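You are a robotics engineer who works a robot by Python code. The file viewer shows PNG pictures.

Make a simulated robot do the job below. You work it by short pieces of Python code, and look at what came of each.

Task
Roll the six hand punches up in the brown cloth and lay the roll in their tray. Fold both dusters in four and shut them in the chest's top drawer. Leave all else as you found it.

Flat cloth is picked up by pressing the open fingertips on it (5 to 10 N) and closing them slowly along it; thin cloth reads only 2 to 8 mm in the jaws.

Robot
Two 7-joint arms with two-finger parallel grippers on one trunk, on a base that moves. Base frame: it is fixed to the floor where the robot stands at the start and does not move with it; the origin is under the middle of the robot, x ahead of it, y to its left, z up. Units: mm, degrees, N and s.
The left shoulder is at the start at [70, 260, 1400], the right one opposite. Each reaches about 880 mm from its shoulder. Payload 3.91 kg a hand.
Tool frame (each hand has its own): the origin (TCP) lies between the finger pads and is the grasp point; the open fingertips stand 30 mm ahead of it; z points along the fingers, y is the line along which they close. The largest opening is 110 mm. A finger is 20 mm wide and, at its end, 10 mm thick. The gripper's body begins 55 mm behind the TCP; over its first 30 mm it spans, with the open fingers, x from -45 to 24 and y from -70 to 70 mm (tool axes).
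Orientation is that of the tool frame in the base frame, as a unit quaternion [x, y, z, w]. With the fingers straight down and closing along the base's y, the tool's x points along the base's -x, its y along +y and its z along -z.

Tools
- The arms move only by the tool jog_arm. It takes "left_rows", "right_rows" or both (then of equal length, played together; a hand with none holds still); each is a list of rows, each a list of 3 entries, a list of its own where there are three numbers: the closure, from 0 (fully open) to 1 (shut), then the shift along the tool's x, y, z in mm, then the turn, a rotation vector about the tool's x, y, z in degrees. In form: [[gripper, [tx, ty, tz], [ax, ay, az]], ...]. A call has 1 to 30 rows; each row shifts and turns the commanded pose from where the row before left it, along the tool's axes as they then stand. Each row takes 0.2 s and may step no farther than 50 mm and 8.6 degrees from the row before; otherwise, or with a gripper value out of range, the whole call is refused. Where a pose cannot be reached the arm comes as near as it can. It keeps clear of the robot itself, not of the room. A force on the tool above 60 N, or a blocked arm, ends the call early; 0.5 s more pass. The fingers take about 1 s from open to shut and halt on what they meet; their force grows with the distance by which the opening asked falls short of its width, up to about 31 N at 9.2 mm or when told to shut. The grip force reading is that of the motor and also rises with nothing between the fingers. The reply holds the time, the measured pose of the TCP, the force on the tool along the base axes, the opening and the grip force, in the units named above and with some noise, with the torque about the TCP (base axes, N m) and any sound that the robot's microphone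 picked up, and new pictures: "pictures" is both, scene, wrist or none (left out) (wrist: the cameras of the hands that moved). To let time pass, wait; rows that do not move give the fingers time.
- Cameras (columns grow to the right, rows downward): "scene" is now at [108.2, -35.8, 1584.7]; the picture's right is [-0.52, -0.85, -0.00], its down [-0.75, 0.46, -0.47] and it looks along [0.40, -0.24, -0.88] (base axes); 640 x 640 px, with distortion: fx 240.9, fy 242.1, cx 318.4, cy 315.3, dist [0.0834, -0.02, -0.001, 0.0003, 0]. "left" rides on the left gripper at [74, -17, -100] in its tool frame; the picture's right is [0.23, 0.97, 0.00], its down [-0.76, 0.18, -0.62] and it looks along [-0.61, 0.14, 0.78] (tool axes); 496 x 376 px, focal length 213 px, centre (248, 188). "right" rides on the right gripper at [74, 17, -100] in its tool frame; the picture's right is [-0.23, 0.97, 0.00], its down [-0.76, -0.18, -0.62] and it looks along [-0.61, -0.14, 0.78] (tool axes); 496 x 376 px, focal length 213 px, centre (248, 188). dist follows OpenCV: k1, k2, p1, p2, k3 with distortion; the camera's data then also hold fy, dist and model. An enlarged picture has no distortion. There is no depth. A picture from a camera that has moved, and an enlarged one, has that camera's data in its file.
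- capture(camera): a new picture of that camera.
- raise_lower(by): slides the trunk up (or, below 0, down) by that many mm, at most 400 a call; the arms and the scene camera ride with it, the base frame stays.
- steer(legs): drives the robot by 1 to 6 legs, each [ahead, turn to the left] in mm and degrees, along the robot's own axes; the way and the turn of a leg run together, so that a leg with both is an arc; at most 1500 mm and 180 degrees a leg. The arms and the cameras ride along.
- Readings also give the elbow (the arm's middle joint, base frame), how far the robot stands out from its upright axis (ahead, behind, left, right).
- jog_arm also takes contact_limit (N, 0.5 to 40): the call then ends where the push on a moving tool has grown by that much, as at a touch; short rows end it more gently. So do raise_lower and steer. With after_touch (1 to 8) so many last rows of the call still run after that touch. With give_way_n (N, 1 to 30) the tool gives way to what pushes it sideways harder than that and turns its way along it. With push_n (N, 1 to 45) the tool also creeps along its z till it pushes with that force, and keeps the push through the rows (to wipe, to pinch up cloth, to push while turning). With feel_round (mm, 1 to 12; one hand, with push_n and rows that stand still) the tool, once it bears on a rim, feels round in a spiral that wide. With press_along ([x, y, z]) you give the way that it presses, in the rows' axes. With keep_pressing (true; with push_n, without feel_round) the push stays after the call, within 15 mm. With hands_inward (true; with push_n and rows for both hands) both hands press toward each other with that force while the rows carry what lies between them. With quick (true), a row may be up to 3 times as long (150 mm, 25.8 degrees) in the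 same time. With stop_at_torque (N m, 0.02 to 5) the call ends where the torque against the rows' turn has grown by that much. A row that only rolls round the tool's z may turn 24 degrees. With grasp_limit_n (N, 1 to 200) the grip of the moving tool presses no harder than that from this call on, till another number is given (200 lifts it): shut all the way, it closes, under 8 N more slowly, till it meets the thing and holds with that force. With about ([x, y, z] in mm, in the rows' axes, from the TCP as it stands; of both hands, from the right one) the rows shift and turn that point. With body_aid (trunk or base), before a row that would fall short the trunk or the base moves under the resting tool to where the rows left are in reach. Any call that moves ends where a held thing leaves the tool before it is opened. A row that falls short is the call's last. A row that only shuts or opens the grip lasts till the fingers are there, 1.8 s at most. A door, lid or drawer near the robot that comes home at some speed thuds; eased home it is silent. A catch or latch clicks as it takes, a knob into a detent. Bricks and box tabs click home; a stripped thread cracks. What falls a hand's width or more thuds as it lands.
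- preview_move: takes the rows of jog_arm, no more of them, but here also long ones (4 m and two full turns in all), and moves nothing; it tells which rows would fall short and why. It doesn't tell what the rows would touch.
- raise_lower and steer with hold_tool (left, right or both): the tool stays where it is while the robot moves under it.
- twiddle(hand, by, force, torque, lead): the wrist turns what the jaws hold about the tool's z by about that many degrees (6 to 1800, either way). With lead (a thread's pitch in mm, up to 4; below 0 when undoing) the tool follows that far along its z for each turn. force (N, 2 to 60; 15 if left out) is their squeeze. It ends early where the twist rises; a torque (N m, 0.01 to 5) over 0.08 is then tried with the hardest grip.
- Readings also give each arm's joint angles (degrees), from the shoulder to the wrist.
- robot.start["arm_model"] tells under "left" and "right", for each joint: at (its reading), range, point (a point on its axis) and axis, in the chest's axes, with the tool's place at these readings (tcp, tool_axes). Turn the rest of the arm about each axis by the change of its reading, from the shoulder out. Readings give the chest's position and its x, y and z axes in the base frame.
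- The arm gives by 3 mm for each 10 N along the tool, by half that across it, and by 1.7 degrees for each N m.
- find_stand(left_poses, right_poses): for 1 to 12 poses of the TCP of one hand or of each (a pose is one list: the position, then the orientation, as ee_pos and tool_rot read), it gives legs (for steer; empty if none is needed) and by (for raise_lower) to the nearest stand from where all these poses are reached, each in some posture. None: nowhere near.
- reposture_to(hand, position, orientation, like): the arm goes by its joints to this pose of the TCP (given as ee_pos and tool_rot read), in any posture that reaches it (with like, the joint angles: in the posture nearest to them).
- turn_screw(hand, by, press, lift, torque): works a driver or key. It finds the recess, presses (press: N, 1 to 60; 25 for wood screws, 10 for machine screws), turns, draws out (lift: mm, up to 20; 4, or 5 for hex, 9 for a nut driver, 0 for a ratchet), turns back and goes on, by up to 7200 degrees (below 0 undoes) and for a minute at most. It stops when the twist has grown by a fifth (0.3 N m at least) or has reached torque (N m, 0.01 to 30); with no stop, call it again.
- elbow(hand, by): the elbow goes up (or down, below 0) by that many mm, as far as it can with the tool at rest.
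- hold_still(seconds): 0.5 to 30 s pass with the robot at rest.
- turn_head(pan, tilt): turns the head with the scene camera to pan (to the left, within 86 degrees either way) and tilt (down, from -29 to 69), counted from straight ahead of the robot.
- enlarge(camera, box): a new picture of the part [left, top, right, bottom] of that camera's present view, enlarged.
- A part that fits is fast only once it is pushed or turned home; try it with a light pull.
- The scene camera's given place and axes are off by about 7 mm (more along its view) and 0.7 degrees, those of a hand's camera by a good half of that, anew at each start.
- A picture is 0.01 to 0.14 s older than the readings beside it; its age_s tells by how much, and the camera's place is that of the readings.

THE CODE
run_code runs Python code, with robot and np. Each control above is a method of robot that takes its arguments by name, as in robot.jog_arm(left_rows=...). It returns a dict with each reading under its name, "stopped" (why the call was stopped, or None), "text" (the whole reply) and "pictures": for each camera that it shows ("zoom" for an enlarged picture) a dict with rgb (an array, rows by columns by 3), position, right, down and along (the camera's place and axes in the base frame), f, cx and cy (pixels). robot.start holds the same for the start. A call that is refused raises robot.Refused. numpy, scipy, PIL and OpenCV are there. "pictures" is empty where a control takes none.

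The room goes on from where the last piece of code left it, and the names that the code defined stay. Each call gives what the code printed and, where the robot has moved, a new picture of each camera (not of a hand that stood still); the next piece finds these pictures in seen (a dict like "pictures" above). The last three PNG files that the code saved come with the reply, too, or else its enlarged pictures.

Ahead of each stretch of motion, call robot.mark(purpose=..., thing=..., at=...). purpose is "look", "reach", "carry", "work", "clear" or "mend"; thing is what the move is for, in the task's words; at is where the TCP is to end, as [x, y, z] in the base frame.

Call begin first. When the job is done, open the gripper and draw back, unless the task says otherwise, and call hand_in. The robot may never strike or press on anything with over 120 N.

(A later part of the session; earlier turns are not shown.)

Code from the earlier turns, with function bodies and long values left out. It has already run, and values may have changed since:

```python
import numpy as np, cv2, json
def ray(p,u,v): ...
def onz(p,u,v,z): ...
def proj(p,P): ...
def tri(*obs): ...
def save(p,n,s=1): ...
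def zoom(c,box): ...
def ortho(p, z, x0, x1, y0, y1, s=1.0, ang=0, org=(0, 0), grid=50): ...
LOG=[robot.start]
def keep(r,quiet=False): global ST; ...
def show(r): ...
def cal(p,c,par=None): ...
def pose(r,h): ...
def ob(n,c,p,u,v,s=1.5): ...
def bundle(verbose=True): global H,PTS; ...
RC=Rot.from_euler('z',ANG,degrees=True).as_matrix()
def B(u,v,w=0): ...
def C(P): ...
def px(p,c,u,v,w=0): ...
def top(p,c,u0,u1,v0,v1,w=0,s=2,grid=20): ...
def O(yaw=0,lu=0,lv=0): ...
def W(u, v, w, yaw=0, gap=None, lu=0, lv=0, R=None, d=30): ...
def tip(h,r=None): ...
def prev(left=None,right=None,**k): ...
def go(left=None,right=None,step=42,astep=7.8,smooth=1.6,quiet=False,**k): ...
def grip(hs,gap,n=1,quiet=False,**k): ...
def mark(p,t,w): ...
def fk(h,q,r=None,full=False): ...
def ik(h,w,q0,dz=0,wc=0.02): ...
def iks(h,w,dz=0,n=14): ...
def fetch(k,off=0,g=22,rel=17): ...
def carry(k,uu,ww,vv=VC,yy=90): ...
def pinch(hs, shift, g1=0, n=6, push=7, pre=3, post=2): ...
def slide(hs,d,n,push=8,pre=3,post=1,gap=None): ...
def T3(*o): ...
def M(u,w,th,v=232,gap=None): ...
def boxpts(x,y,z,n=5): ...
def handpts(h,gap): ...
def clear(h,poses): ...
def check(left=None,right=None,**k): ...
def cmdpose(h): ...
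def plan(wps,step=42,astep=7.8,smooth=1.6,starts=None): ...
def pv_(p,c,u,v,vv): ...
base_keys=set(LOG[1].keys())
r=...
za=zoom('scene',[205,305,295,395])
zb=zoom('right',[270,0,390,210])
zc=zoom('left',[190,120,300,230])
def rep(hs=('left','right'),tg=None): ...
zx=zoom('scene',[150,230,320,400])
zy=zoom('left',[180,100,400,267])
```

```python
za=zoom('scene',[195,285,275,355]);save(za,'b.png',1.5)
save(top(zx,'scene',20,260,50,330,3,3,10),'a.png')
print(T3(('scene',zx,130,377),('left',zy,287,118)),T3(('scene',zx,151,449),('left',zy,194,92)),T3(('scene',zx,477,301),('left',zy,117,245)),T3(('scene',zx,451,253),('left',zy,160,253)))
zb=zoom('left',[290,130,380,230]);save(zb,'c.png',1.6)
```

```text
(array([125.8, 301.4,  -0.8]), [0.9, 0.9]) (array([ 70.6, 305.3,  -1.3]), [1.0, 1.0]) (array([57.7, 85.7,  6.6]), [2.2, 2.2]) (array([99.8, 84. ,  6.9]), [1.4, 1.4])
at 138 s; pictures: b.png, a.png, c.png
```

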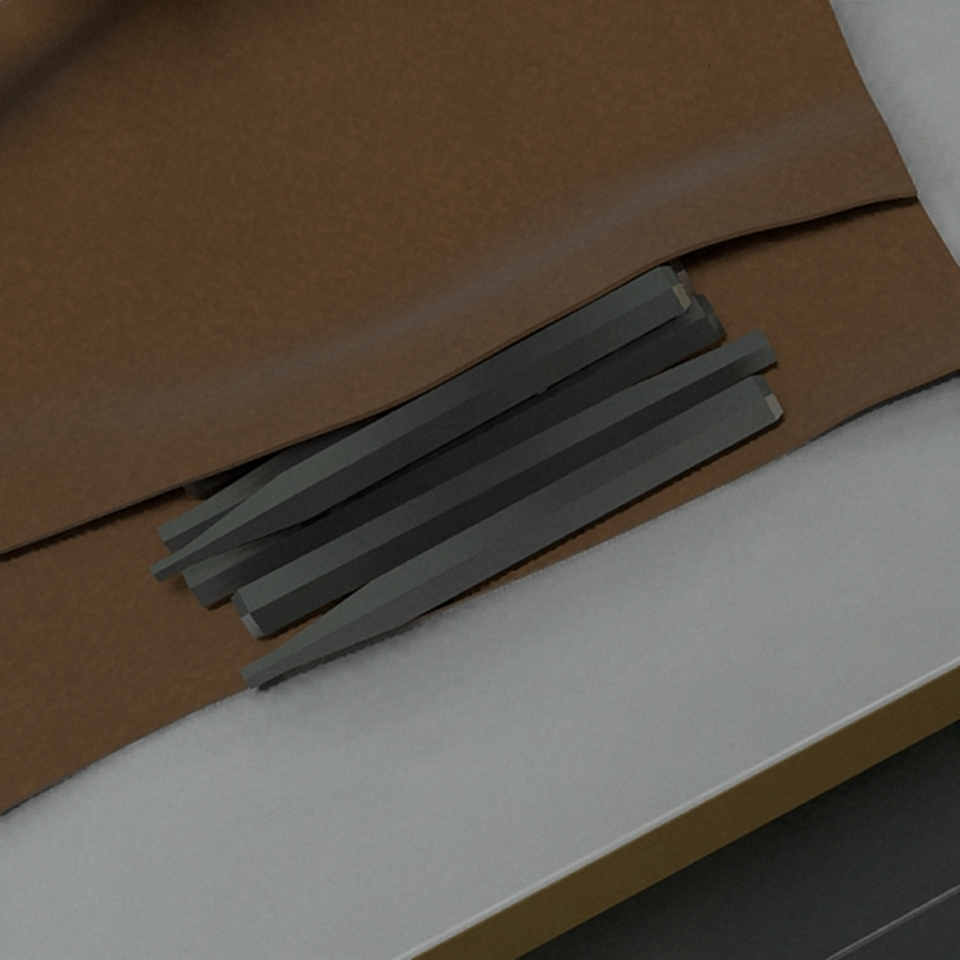

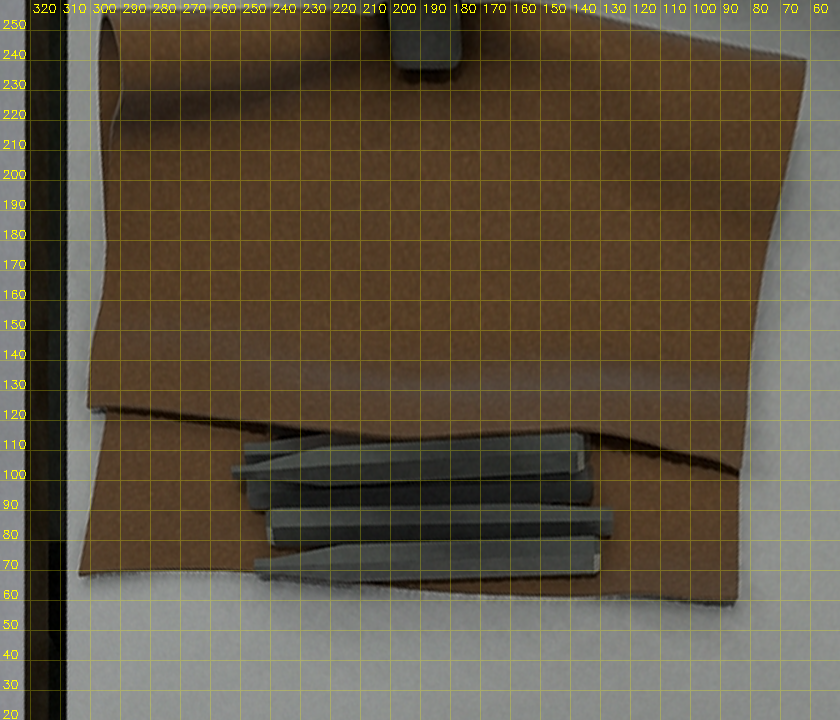

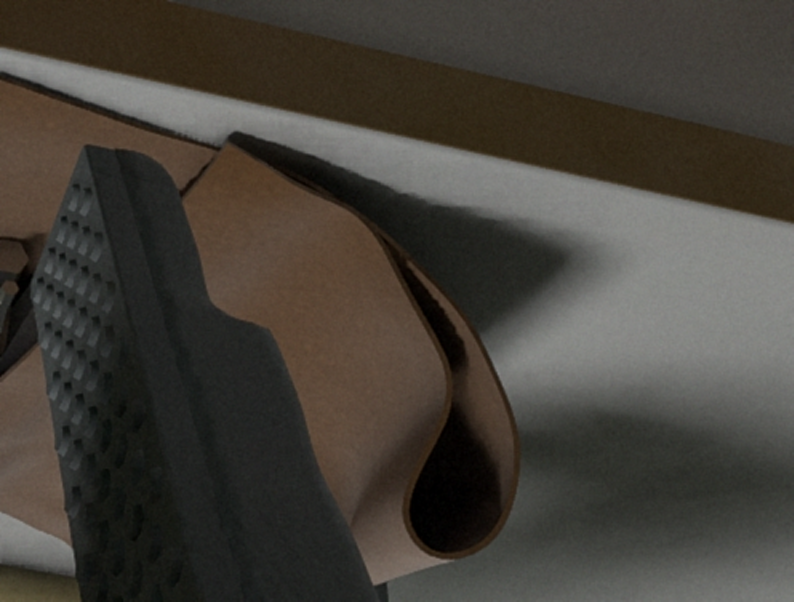

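```python
mark('mend','brown cloth',W(163,185,3,180))
go(right=[W(214,185,26,90),W(218,185,9,90)],step=14,smooth=1.2,quiet=True)
grip('right',30,1,quiet=True,grasp_limit_n=200)
wr=[W(218,185,40,95,40),W(175,187,45,160,100,lu=10),W(163,188,14,180,100,lu=15)]
wl=[W(70,340,60,-90,10,lv=-28),W(80,292,25,-90,0,lv=-28),W(82,284,8,-90,0,lv=-28)]
check(wl,wr)
go(wl,wr)
go(left=[W(82,284,-4,-90,0,lv=-28)],step=3,smooth=1,contact_limit=8)
zx=zoom('scene',[150,230,320,400]);zz=zoom('right',[60,0,440,288])
```

```text
left near: {('fin', 'top'): (6, 15)}
  right near: {('fin', 'top'): (14, 15)}
15 rows: every row is in reach
t 143.4 stopped: None []
  left tip [ 81.8 283.7   7.8]  err [-0.2 -0.3 -0.2] F [-0.1  0.1  0.4] gap 0.0 gf 24.5 elb [ 25. 639. 340.] q [  90.   34. -108.  116.  -46.   -2.   78.]
  right tip [162.8 187.5  13.6]  err [-0.4 -0.6 -0.5] F [-0.2 -1.   0. ] gap 100.6 gf 0.1 elb [ 65.  -4. 434.] q [ 106.   -6. -125.   96.  -55.   -3.   11.]
t 145.0 stopped: stopped in row 5 (left hand): the force on the tool changed by as much as was asked; the commanded pose now lies on the row's line, as far along as the tool got []
  left tip [ 81.8 284.    2. ]  err [-0.  0.  6.] F [ 0.1 -0.2  1.8] gap 0.0 gf 23.7 elb [ 25. 638. 335.] q [  89.   34. -108.  115.  -46.   -2.   77.]
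at 145 s; pictures: scene, right, left, 230_zoom.png, 231_zoom.png
```

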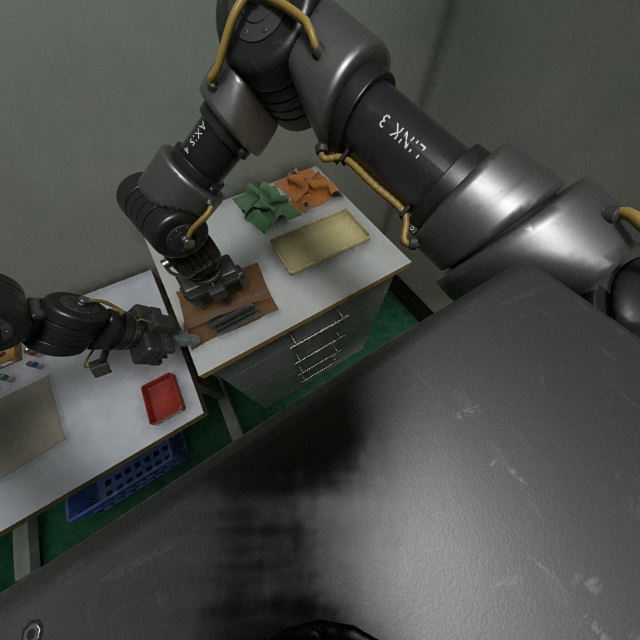

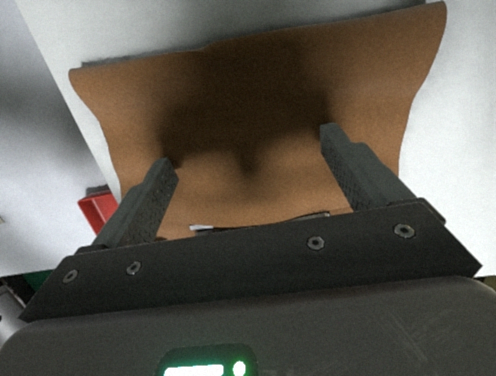

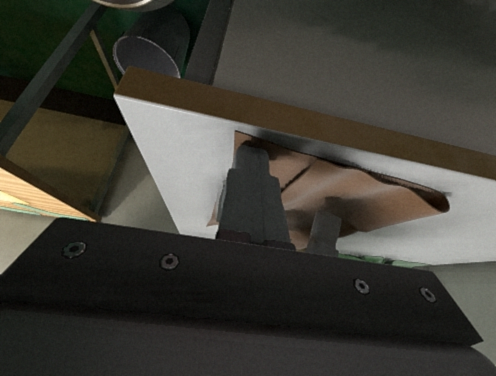

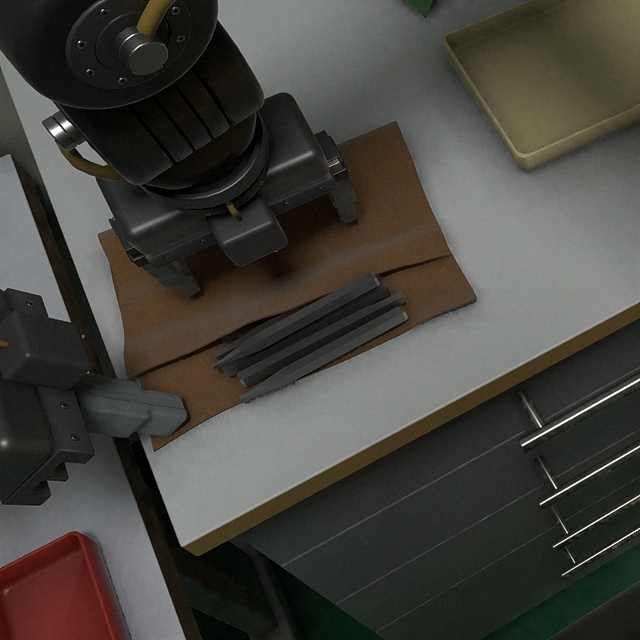

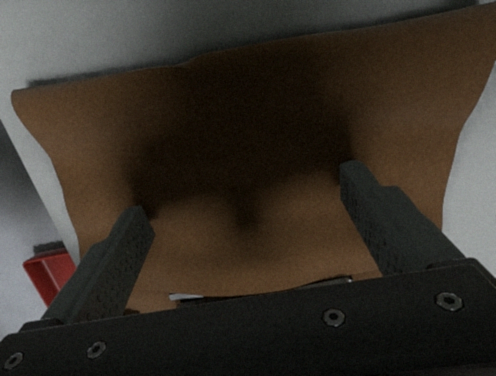

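```python
mark('mend','brown cloth',W(275,185,1,180,lu=15))
go(left=[W(82,284,-0.8,-90,0,lv=-28)],right=[W(158,187,4,180,100,lu=15)],step=5,smooth=1)
slide(['right'],(115,-4,0),11,push=3,pre=2,post=0);rep(['left'])
zx=zoom('scene',[140,215,320,395]);zz=zoom('right',[0,0,496,288])
```

```text
t 146.2 stopped: None []
  left tip [ 81.9 284.    1.8]  err [-0.3 -0.   2.6] F [-0.7  0.5  8.3] gap 0.0 gf 24.5 elb [ 24. 639. 335.] q [  89.   34. -108.  115.  -46.   -3.   76.]
  right tip [157.5 187.    4.3]  err [-0.7  0.   0.3] F [-0.6 -0.7  0.3] gap 100.6 gf 0.1 elb [ 66.  -1. 427.] q [ 105.   -6. -125.   96.  -55.   -4.   12.]
t 149.3 stopped: None []
  right tip [274.4 183.2  -0.8]  F [-0.6 -1.   0.3] gap 99.5 gf 0.1 elb [ 69.  16. 393.] q [ 100.   -9. -130.   66.  -51.   10.   -9.]
t 149.3 stopped: None []
  left tip [ 81.9 283.9   1.8]  F [-0.9  0.4  7.7] gap 0.0 gf 24.4 elb [ 24. 639. 335.] q [  89.   34. -108.  115.  -46.   -3.   76.]
at 149 s; pictures: scene, right, 235_zoom.png, 236_zoom.png
```

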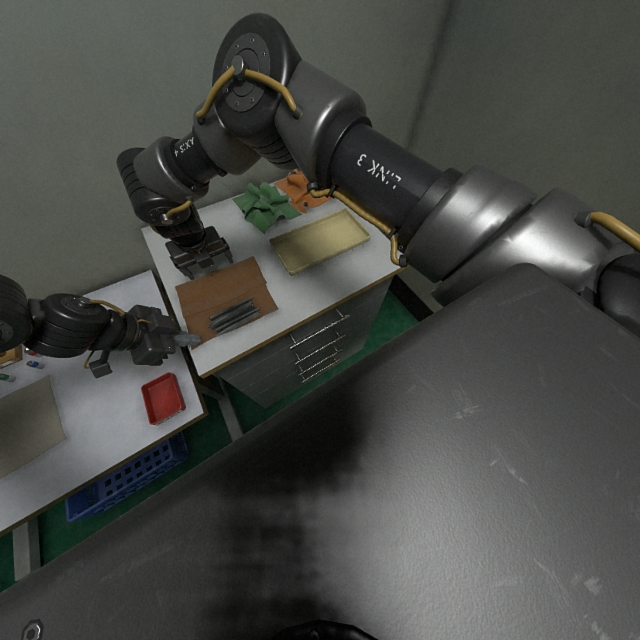

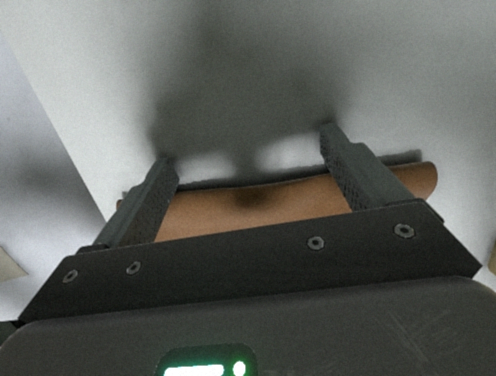

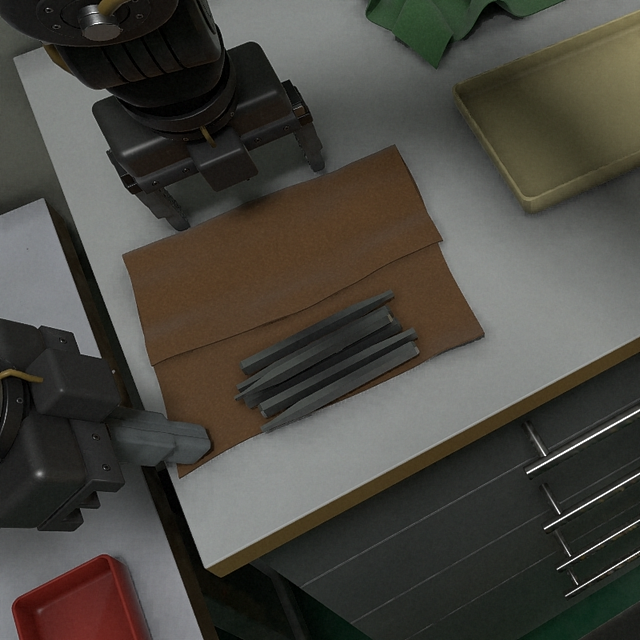

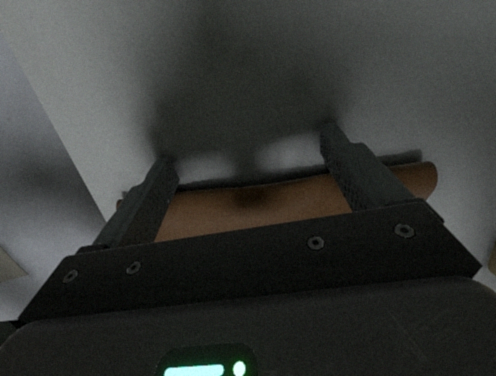

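```python
save(top(zx,'scene',20,300,50,330,1,2.5,10),'a.png')
print(px(zx,'scene',153,363,1),px(zx,'scene',300,308,1),px(zx,'scene',442,240,1),px(zx,'scene',250,208,5))
go(right=[W(268,184,26,180,100,lu=15),W(175,186,24,180,100,lu=15),W(168,186,0.5,180,100,lu=15)],smooth=1.3,step=[30,42,14])
prev(right=[W(355,180,0,180,lu=15)])
slide(['right'],(105,-4,0),10,push=4,pre=4,post=0)
zx=zoom('scene',[130,205,320,395]);zz=zoom('right',[0,0,496,288])
```

```text
[161.7 292.6   1. ] [150.2 188.3   1. ] [150.6  74.7   1. ] [252.8 187.7   5. ]
t 151.0 stopped: None []
  right tip [167.6 185.6   1.7]  err [-0.3 -0.5  1.2] F [-0.6 -1.   0.3] gap 99.5 gf 0.0 elb [ 73. -15. 408.] q [ 101.   -4. -121.   93.  -60.   -5.    7.]
7 rows: every row is in reach
t 154.3 stopped: None []
  right tip [273.1 181.7   0.4]  F [-0.7 -0.8  0.1] gap 99.5 gf 0.2 elb [ 71.   7. 384.] q [  98.   -7. -125.   65.  -56.    7.  -13.]
at 154 s; pictures: scene, a.png
```

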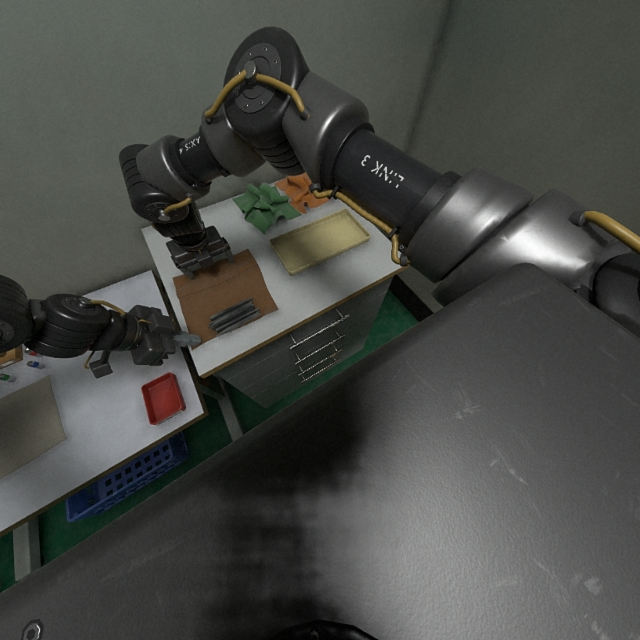

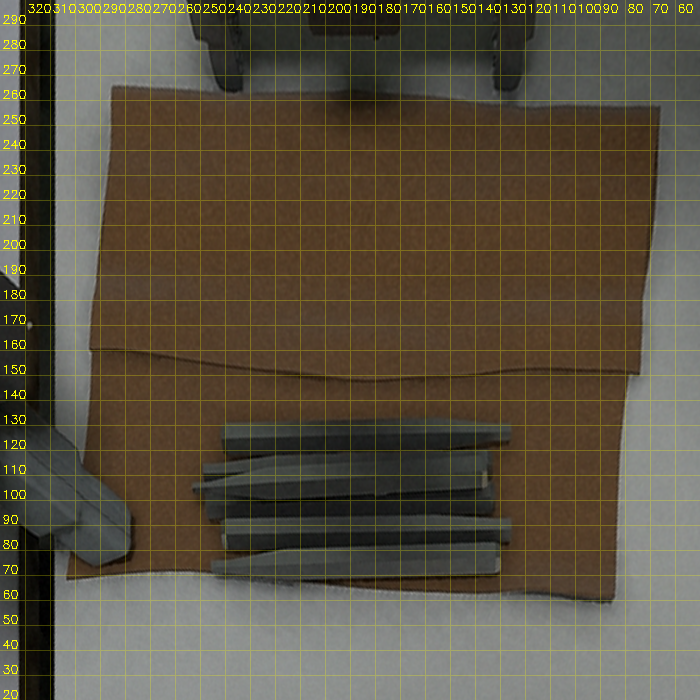

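```python
save(zx,'a.png');save(zz,'b.png');save(top(zx,'scene',20,330,50,330,1,2.2,10),'c.png');print(ST['text'])
```

```text
time_s: 154.3
left_ee_pos: [565.1, 14.2, 928.3]
left_tool_rot: [0.749, 0.617, -0.183, 0.158]
left_contact_force: [-0.7, 0.5, 7.7]
left_ft_torque: [0.0, -0.01, 0.01]
left_finger_gap: 0.0
left_finger_force: 24.2
left_joint angles: [89.0, 33.7, -108.3, 115.2, -45.5, -3.3, 76.4]
left_elbow: [572.0, 360.0, 1235.0]
right_ee_pos: [724.1, -134.3, 929.4]
right_tool_rot: [0.987, -0.092, 0.128, 0.011]
right_contact_force: [-0.8, -0.7, 0.1]
right_ft_torque: [0.09, -0.08, 0.03]
right_finger_gap: 99.5
right_finger_force: 0.2
right_joint angles: [97.8, -7.3, -125.4, 65.1, -55.7, 7.4, -12.6]
right_elbow: [501.0, -270.0, 1284.0]
right joints allow a turn about the tool's z of: [210.0, -170.0]
trunk travel left (down, up): [-760.0, 180.0]
robot x, y, heading: [98.5, -8.1, -10.2]
stands out: [700.0, 280.0, 520.0, 320.0]
chest position: [99.0, -8.4, 1250.7]
chest axes: [[0.9845, -0.1756, 0.0005], [0.1756, 0.9845, -0.0001], [-0.0005, 0.0001, 1.0]]
head pan, tilt: [-31.4, 62.1]
at 154 s; pictures: a.png, b.png, c.png
```

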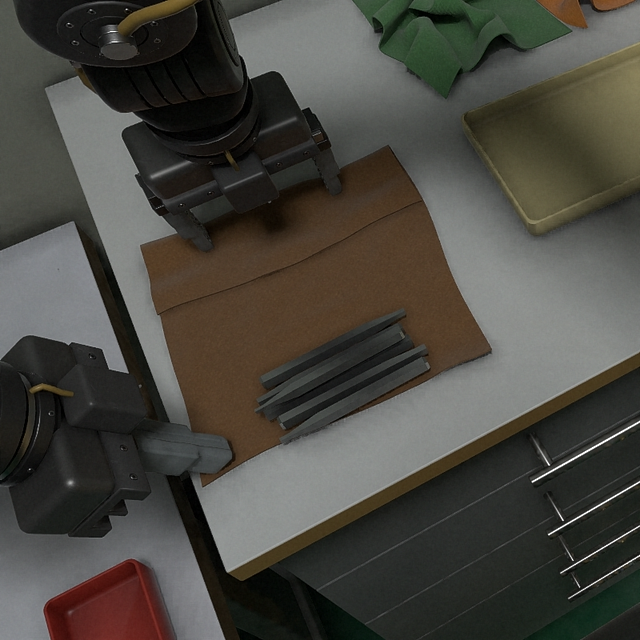

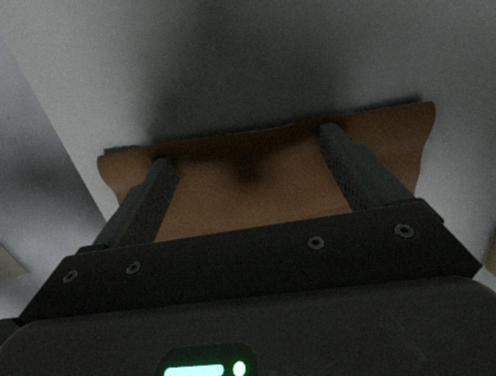

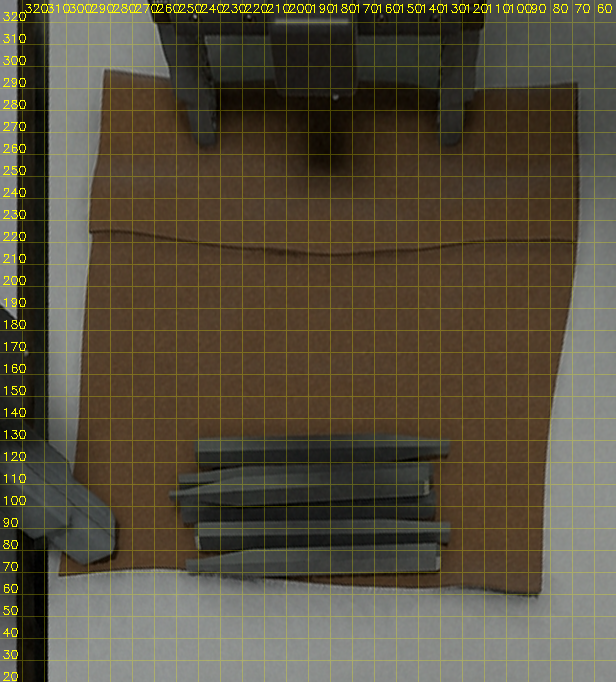

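```python
wr=[W(266,182,20,180,100,lu=11),W(232,182,20,180,100,lu=2),W(230,182,-1,180,100)]
prev(right=wr+[W(335,178,-1,180)],smooth=1.3)
go(right=wr,smooth=1.3,step=[25,30,14])
slide(['right'],(100,-3,0),10,push=4,pre=4,post=0)
zx=zoom('scene',[130,195,330,395]);zz=zoom('right',[0,0,496,288])
```

```text
6 rows: right hand would fall short: row 5, 6 (row 5: joint 3 at its end (1 is at the shoulder); short by 28.0 mm and 0.0 degrees; the last pose is in reach with the trunk moved by -50.0 mm; with body_aid the robot looks for a place from which the rows are in reach)
t 155.9 stopped: None []
  right tip [229.  182.7  -0.4]  err [-1.   0.8  0.6] F [-0.1 -0.1  0. ] gap 99.5 gf 0.0 elb [ 69.  20. 379.] q [  97.   -9. -125.   59.  -62.   24.  -18.]
t 158.3 stopped: None [('right hand out of reach, approached as far as the arm can', 'row 10 (row 10: joint 2, 3 at its end (1 is at the shoulder); short by 1.0 mm and 0.0 degrees)')]
  right tip [288.7 180.4  -2.2]  F [-2.1 -0.4  4.2] gap 99.5 gf 0.0 elb [ 46.  86. 329.] q [  91.  -21. -147.   27.  -56.   50.  -26.]
at 158 s; pictures: scene, right, 247_zoom.png, 248_zoom.png
```

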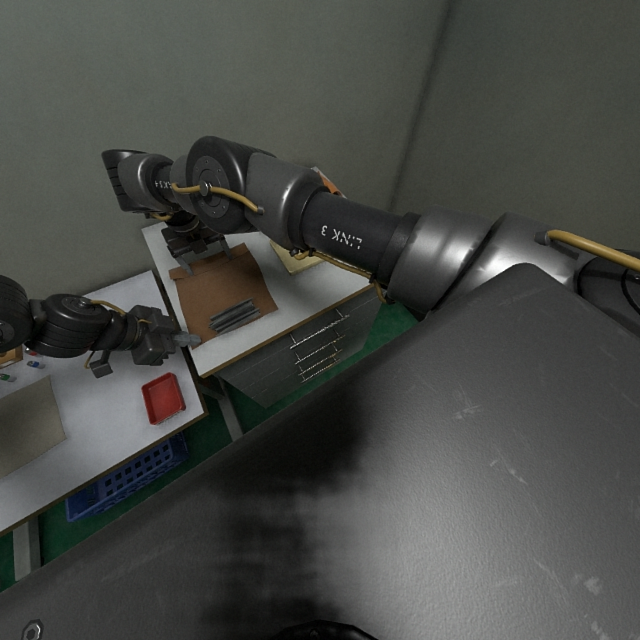

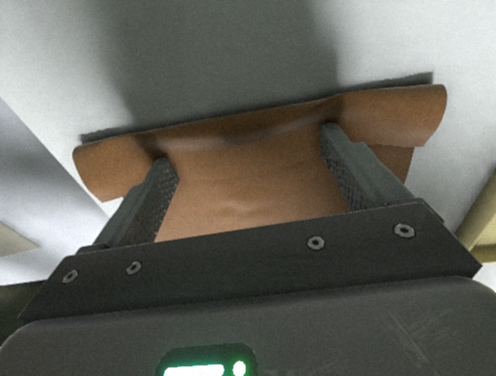

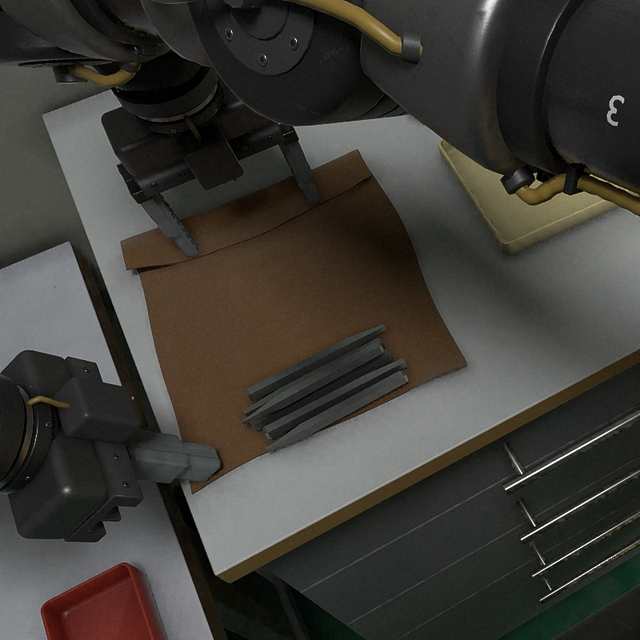

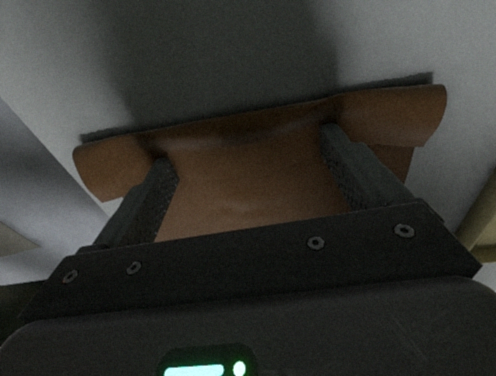

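```python
def lw(l): return -2.9+10*np.sin(np.radians(l))
wr=[W(302,180,lw(8),180,100,lu=8),W(328,180,lw(18),180,100,lu=18),W(358,180,lw(26)+1,180,100,lu=26),W(366,180,16,180,100,lu=27)]
prev(right=wr,astep=5,step=14)
go(right=wr,astep=5,step=14)
wr=[W(300,184,55,180,80,lu=20),W(70,188,55,180,66),W(42,188,25,180,66)]
check(None,wr)
go(right=wr)
zx=zoom('scene',[130,195,330,395]);zz=zoom('right',[0,0,496,288])
```

```text
9 rows: every row is in reach
t 160.5 stopped: None []
  right tip [368.4 179.8  16.1]  err [ 2.2 -0.1  0. ] F [-0.9 -1.3 -0.1] gap 99.5 gf 0.0 elb [ 67.  29. 348.] q [  92.  -10. -122.   44.  -54.    0.  -27.]
  right near: {('fin', 'top'): (21, 1)}
10 rows: every row is in reach
t 162.9 stopped: None []
  right tip [ 41.8 187.   25.5]  err [-0.2 -1.1  0.5] F [ 0.3 -0.3  0.1] gap 65.9 gf 0.0 elb [ 76. -33. 398.] q [  99.   -1. -108.  108.  -70.    3.   18.]
at 163 s; pictures: scene, right, 254_zoom.png, 255_zoom.png
```

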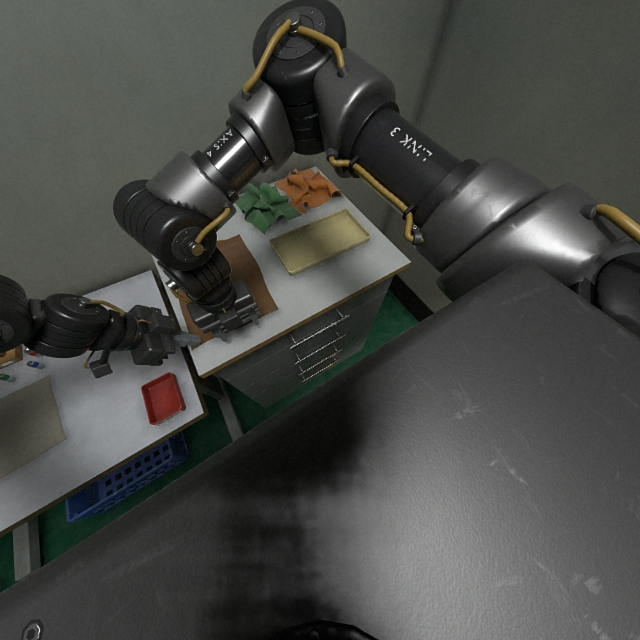

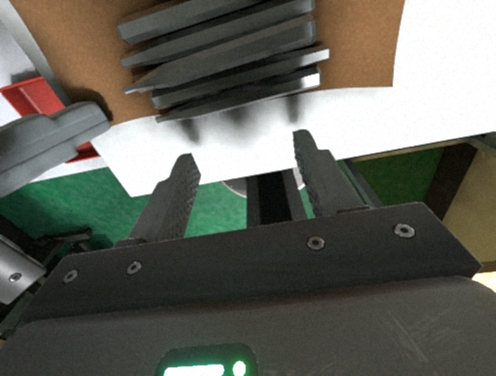

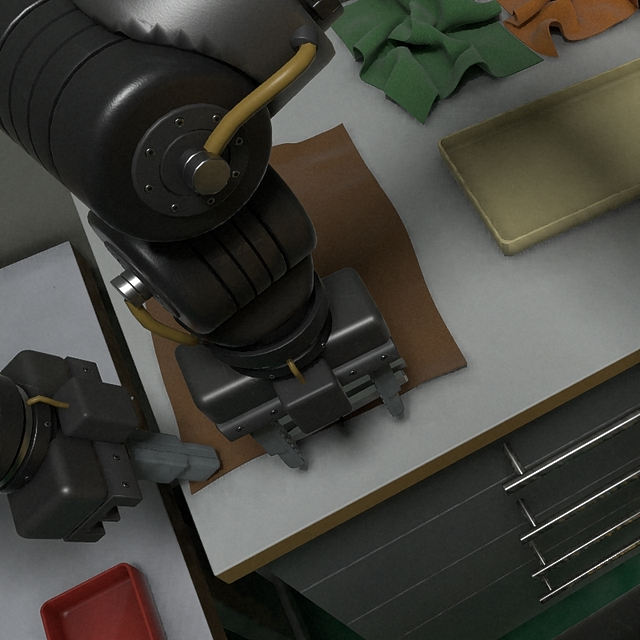

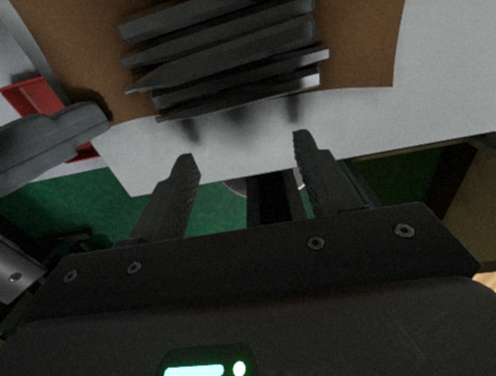

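```python
print(px(zx,'scene',342,124,-1.5))
mark('mend','hand punches',W(84,186,0,180))
go(right=[W(50,186,8,180,56),W(52,186,0,180,56)],step=15,smooth=1.2,quiet=True)
go(right=[W(84,186,0,180,56)],step=6,smooth=1.2);rep(['left'])
zx=zoom('scene',[160,250,310,400]);zz=zoom('right',[0,0,496,288])
```

```text
[360.4  65.8  -1.5]
t 165.7 stopped: None []
  right tip [ 83.2 185.6   0.2]  err [-0.9 -0.2  0.2] F [-0.9 -0.3  0.2] gap 55.8 gf 0.1 elb [ 78. -32. 384.] q [  97.   -1. -112.   99.  -68.    4.   10.]
t 165.7 stopped: None []
  left tip [ 81.9 284.    1.8]  F [-0.4  0.8  7.8] gap 0.0 gf 24.1 elb [ 24. 639. 335.] q [  89.   34. -108.  115.  -46.   -3.   76.]
at 166 s; pictures: scene, right, 259_zoom.png, 260_zoom.png
```

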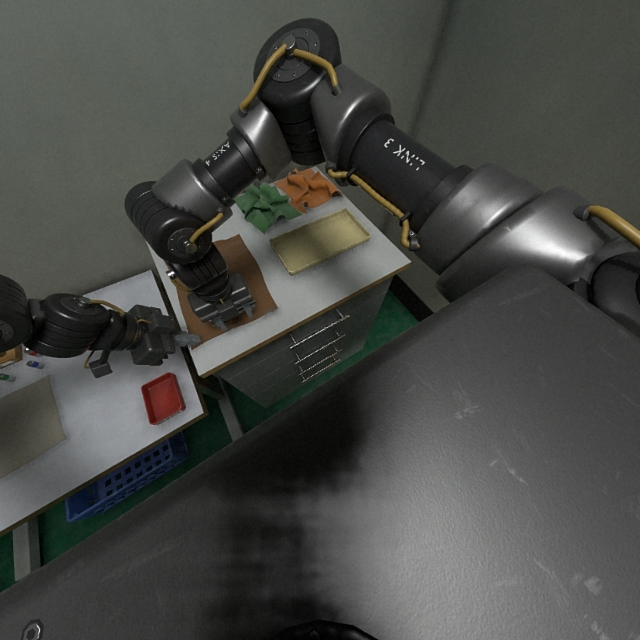

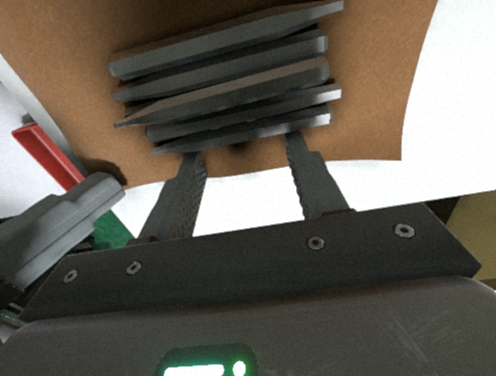

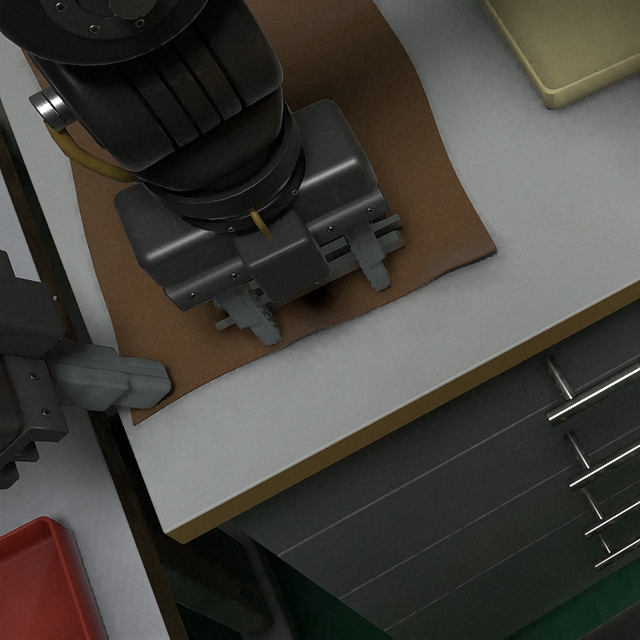

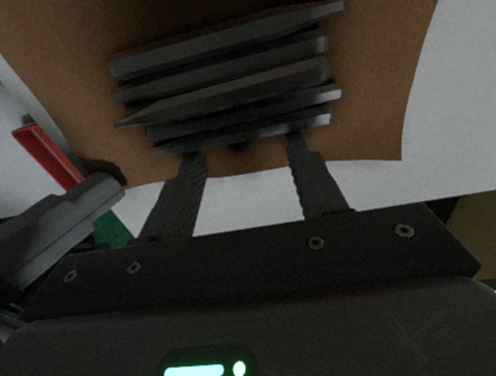

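```python
mark('mend','hand punches',W(130,186,0,180))
go(right=[W(130,186,0,180,56)],step=8,smooth=1.5,quiet=True)
VR,VL=116,262
wr=[W(120,184,14,180,56),W(110,160,45,160,50),W(98,VR,32,92,48),W(97,VR,24,90,48)]
wl=[W(82,286,14,-90,0,lv=-27),W(90,288,35,-90,30,lv=-22),W(100,268,32,-90,48,lv=-4),W(101,VL,24,-90,48)]
check(wl,wr)
mark('reach','brown cloth',wr[-1])
go(wl,wr)
zx=zoom('scene',[130,205,320,395]);zz=zoom('right',[60,0,440,288]);zy=zoom('left',[60,0,440,288])
```

```text
left near: {('fin', 'top'): (6, 1)}
  right near: {('fin', 'top'): (11, 1)}
14 rows: every row is in reach
t 170.8 stopped: None []
  left tip [101.  262.1  23.1]  err [ 0.1  0.  -0.9] F [ 0.1 -0.2  0.5] gap 48.4 gf 0.0 elb [ 71. 479. 404.] q [ 100.    8. -112.  103.  -68.    5.   94.]
  right tip [ 97.9 115.5  22.5]  err [ 0.7 -0.6 -1.5] F [-0.1 -0.1  0. ] gap 47.2 gf 0.1 elb [  75. -102.  407.] q [ 100.   10. -113.  106.  -67.    4.   96.]
at 171 s; pictures: scene, right, left, 265_zoom.png, 266_zoom.png, 267_zoom.png
```

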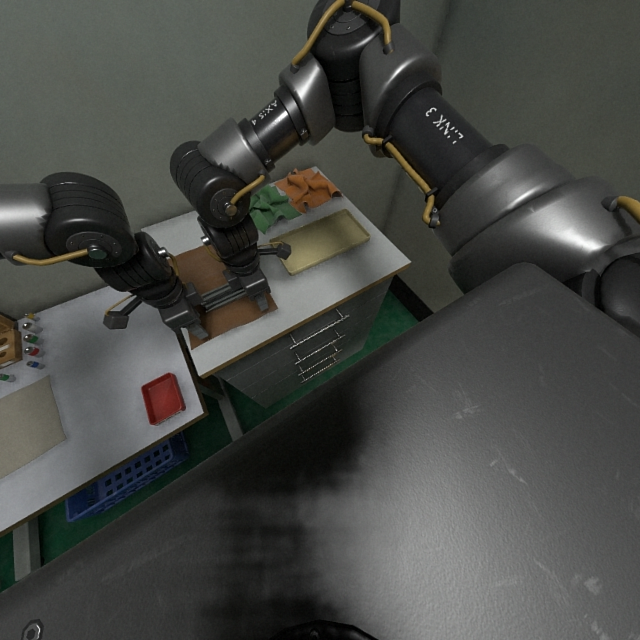

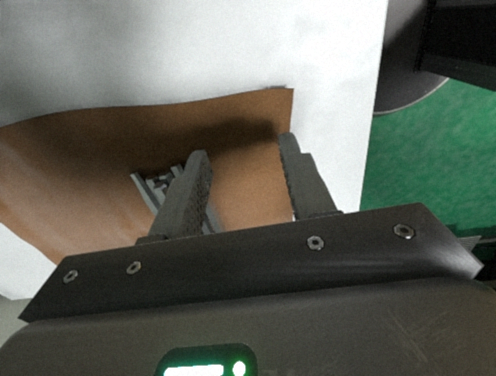

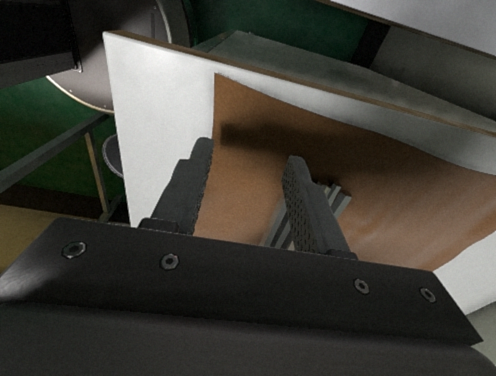

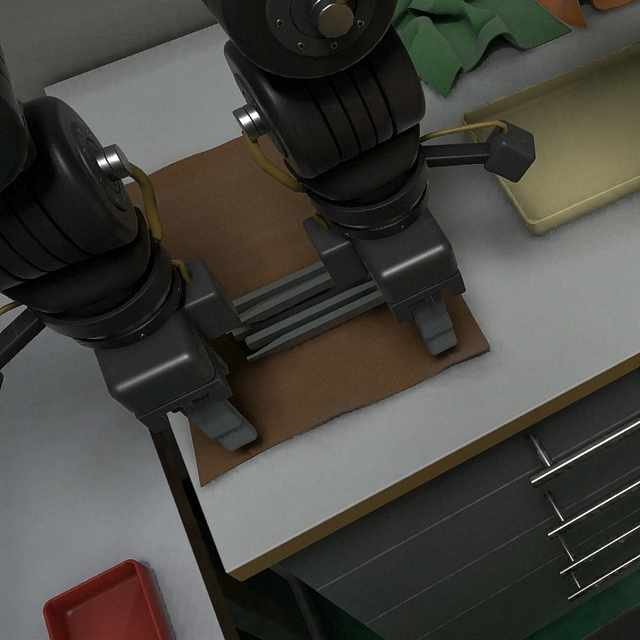

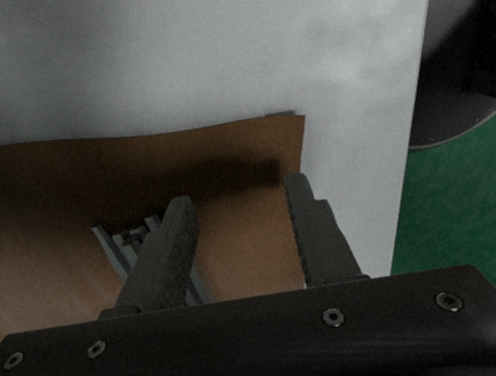

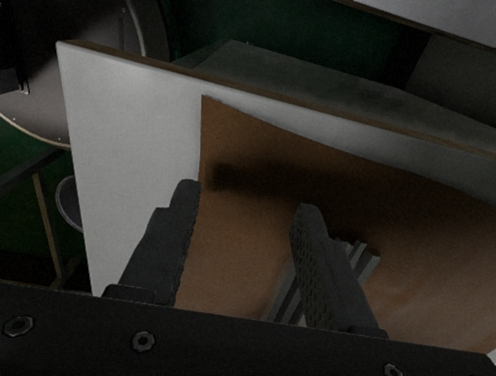

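```python
eR=px(zz,'right',300,172,-1.5);eL=px(zy,'left',198,178,-1.5);print(eR,eL)
ur=eR[0]+11+23.6;ul=eL[0]+10+24.2;print(ur,ul)
mark('work','brown cloth',W(ur+20,VR,-3,90))
go(left=[W(ul,264,-1,-90)],right=[W(ur,114,-1,90)],step=12,smooth=1,quiet=True)
pinch(['left','right'],dict(left=(20,0,0),right=(20,0,0)),n=10,push=10,pre=4,post=3)
zx=zoom('scene',[130,205,320,395]);zz=zoom('right',[120,40,360,222]);zy=zoom('left',[140,40,380,222])
```

```text
[ 64.4 117.6  -1.5] [ 72.2 260.4  -1.5]
99.0256692724704 106.40208882586681
t 175.6 stopped: None []
  left tip [124.7 263.7  -3.1]  F [-1.7  0.8 10.8] gap 7.4 gf 5.7 elb [ 74. 475. 382.] q [  97.    8. -114.   96.  -67.    5.   87.]
  right tip [117.2 114.5  -3.2]  F [-2.2 -0.3 10.3] gap 6.6 gf 9.6 elb [ 78. -99. 385.] q [  97.    9. -114.   99.  -66.    4.   90.]
at 176 s; pictures: scene, right, left, 271_zoom.png, 272_zoom.png, 273_zoom.png
```

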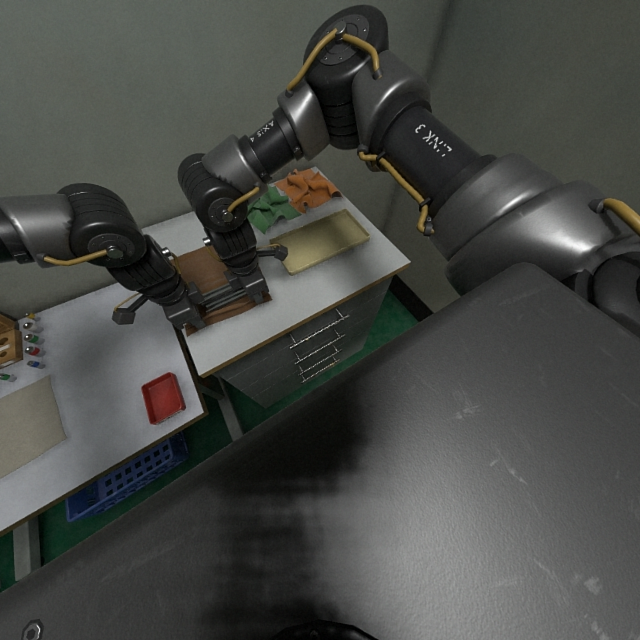

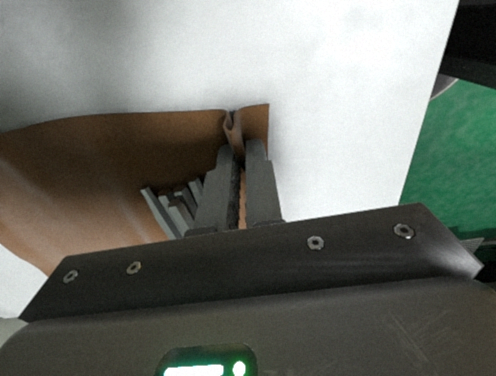

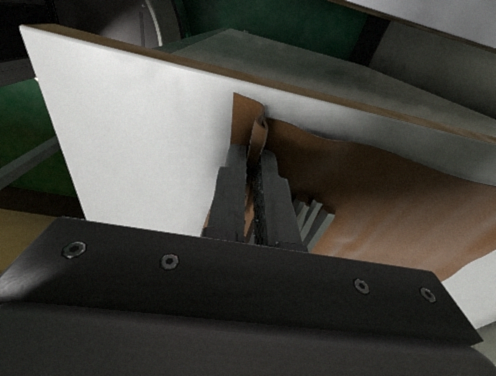

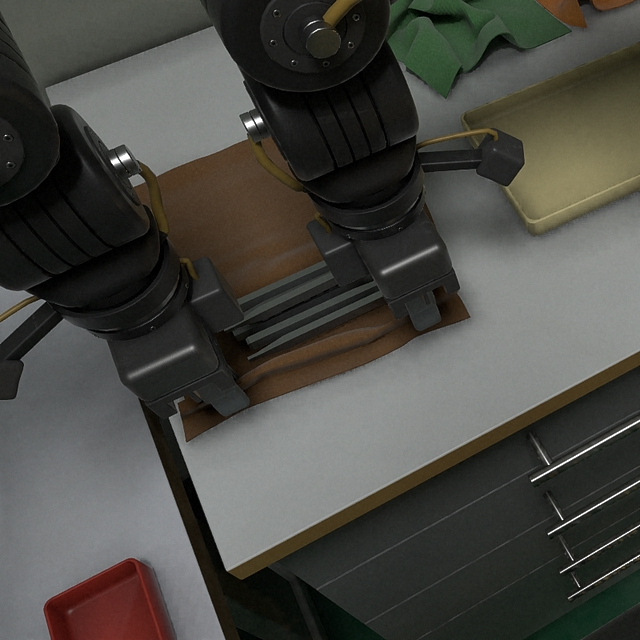

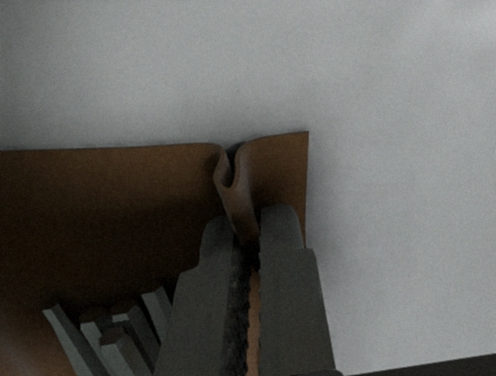

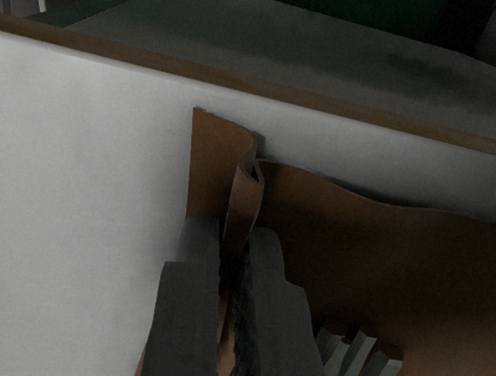

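```python
arc=[(112,1,0,0),(87,2,0,0),(91,13,-5,1),(102,22,-14,4),(119,26,-24,7),(137,24,-34,8)]
wr=[W(u,115,w,90,lu=l,lv=k) for u,w,l,k in arc];wl=[W(u+6,263,w,-90,lu=l,lv=-k) for u,w,l,k in arc]
check(wl,wr,step=12)
mark('work','brown cloth',wr[-1])
go(wl,wr,step=12)
zx=zoom('scene',[150,225,320,395]);zz=zoom('right',[120,40,360,222]);zy=zoom('left',[140,40,380,222])
```

```text
left near: {('fin', 'top'): (-1, 1), ('fin', 'body'): (27, 1)}
  right near: {('fin', 'top'): (-1, 1), ('fin', 'body'): (27, 1)}
11 rows: every row is in reach
t 178.6 stopped: None []
  left tip [144.9 263.8  22.1]  err [ 1.7  0.7 -1.8] F [-0.2 -0.2  0.2] gap 2.3 gf 31.1 elb [ 70. 391. 367.] q [  96.   -6. -135.   52.  -69.   64.   56.]
  right tip [138.7 114.9  22.9]  err [ 1.6 -0.1 -1.1] F [ 0.5  1.5 -0.2] gap 2.3 gf 31.1 elb [ 78. -27. 364.] q [  95.   -2. -128.   55.  -74.   59.   56.]
at 179 s; pictures: scene, right, left, 277_zoom.png, 278_zoom.png, 279_zoom.png
```

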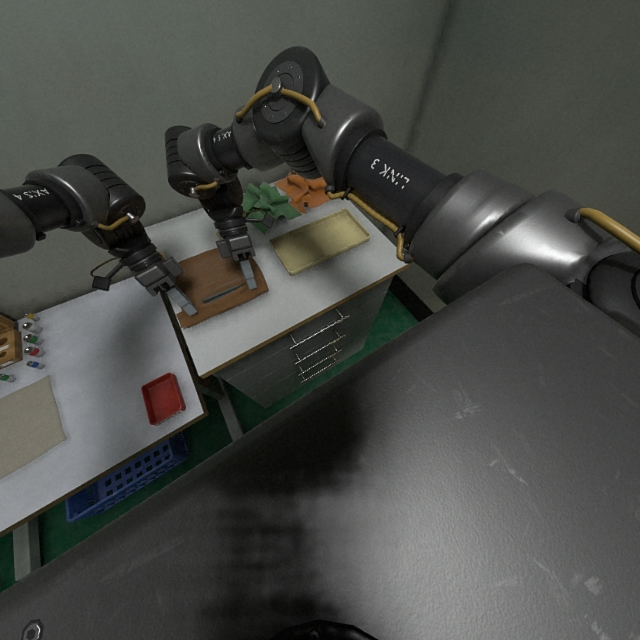

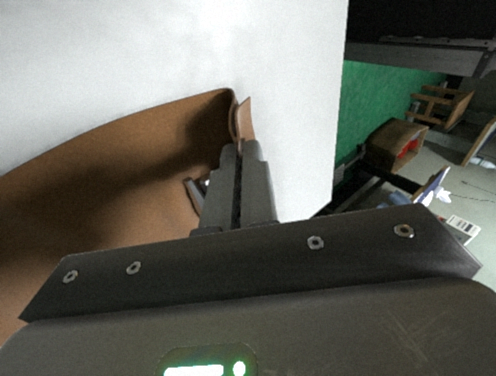

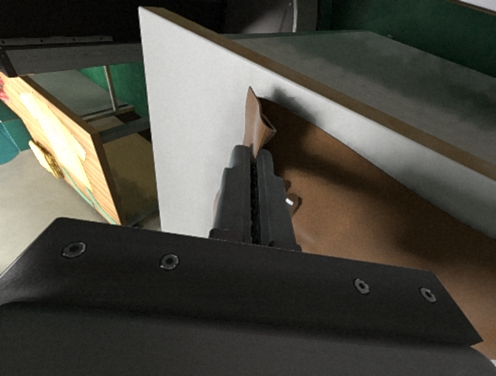

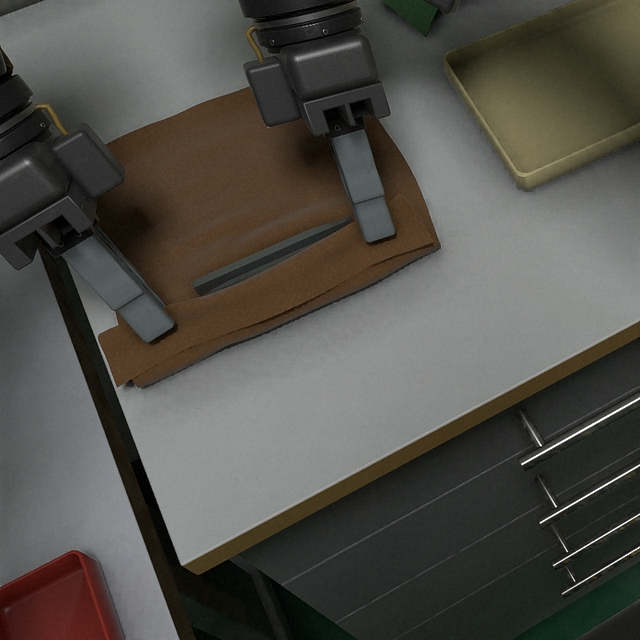

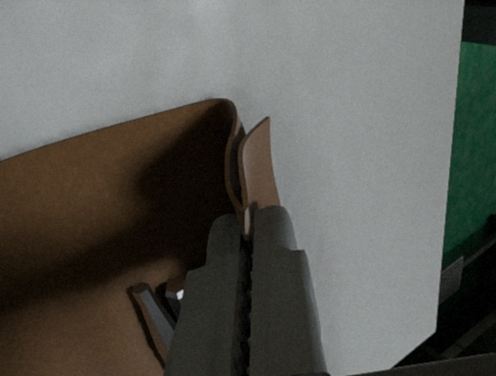

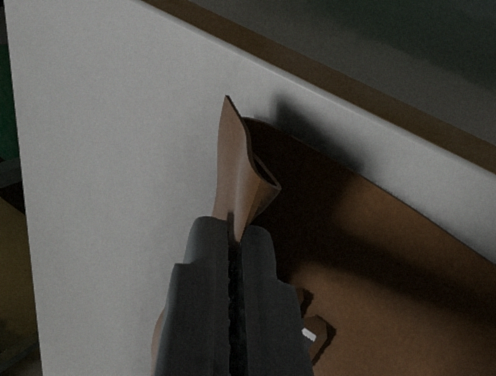

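```python
save(top(zx,'scene',80,340,50,330,4,3,10),'a.png')
print(T3(('scene',zx,439,246),('right',zz,226,99)),T3(('scene',zx,351,222),('right',zz,139,287)))
```

```text
(array([126. ,  80.4,   1. ]), [0.7, 0.7]) (array([178.9, 124.9,  -0.7]), [0.6, 0.6])
at 179 s; pictures: a.png
```

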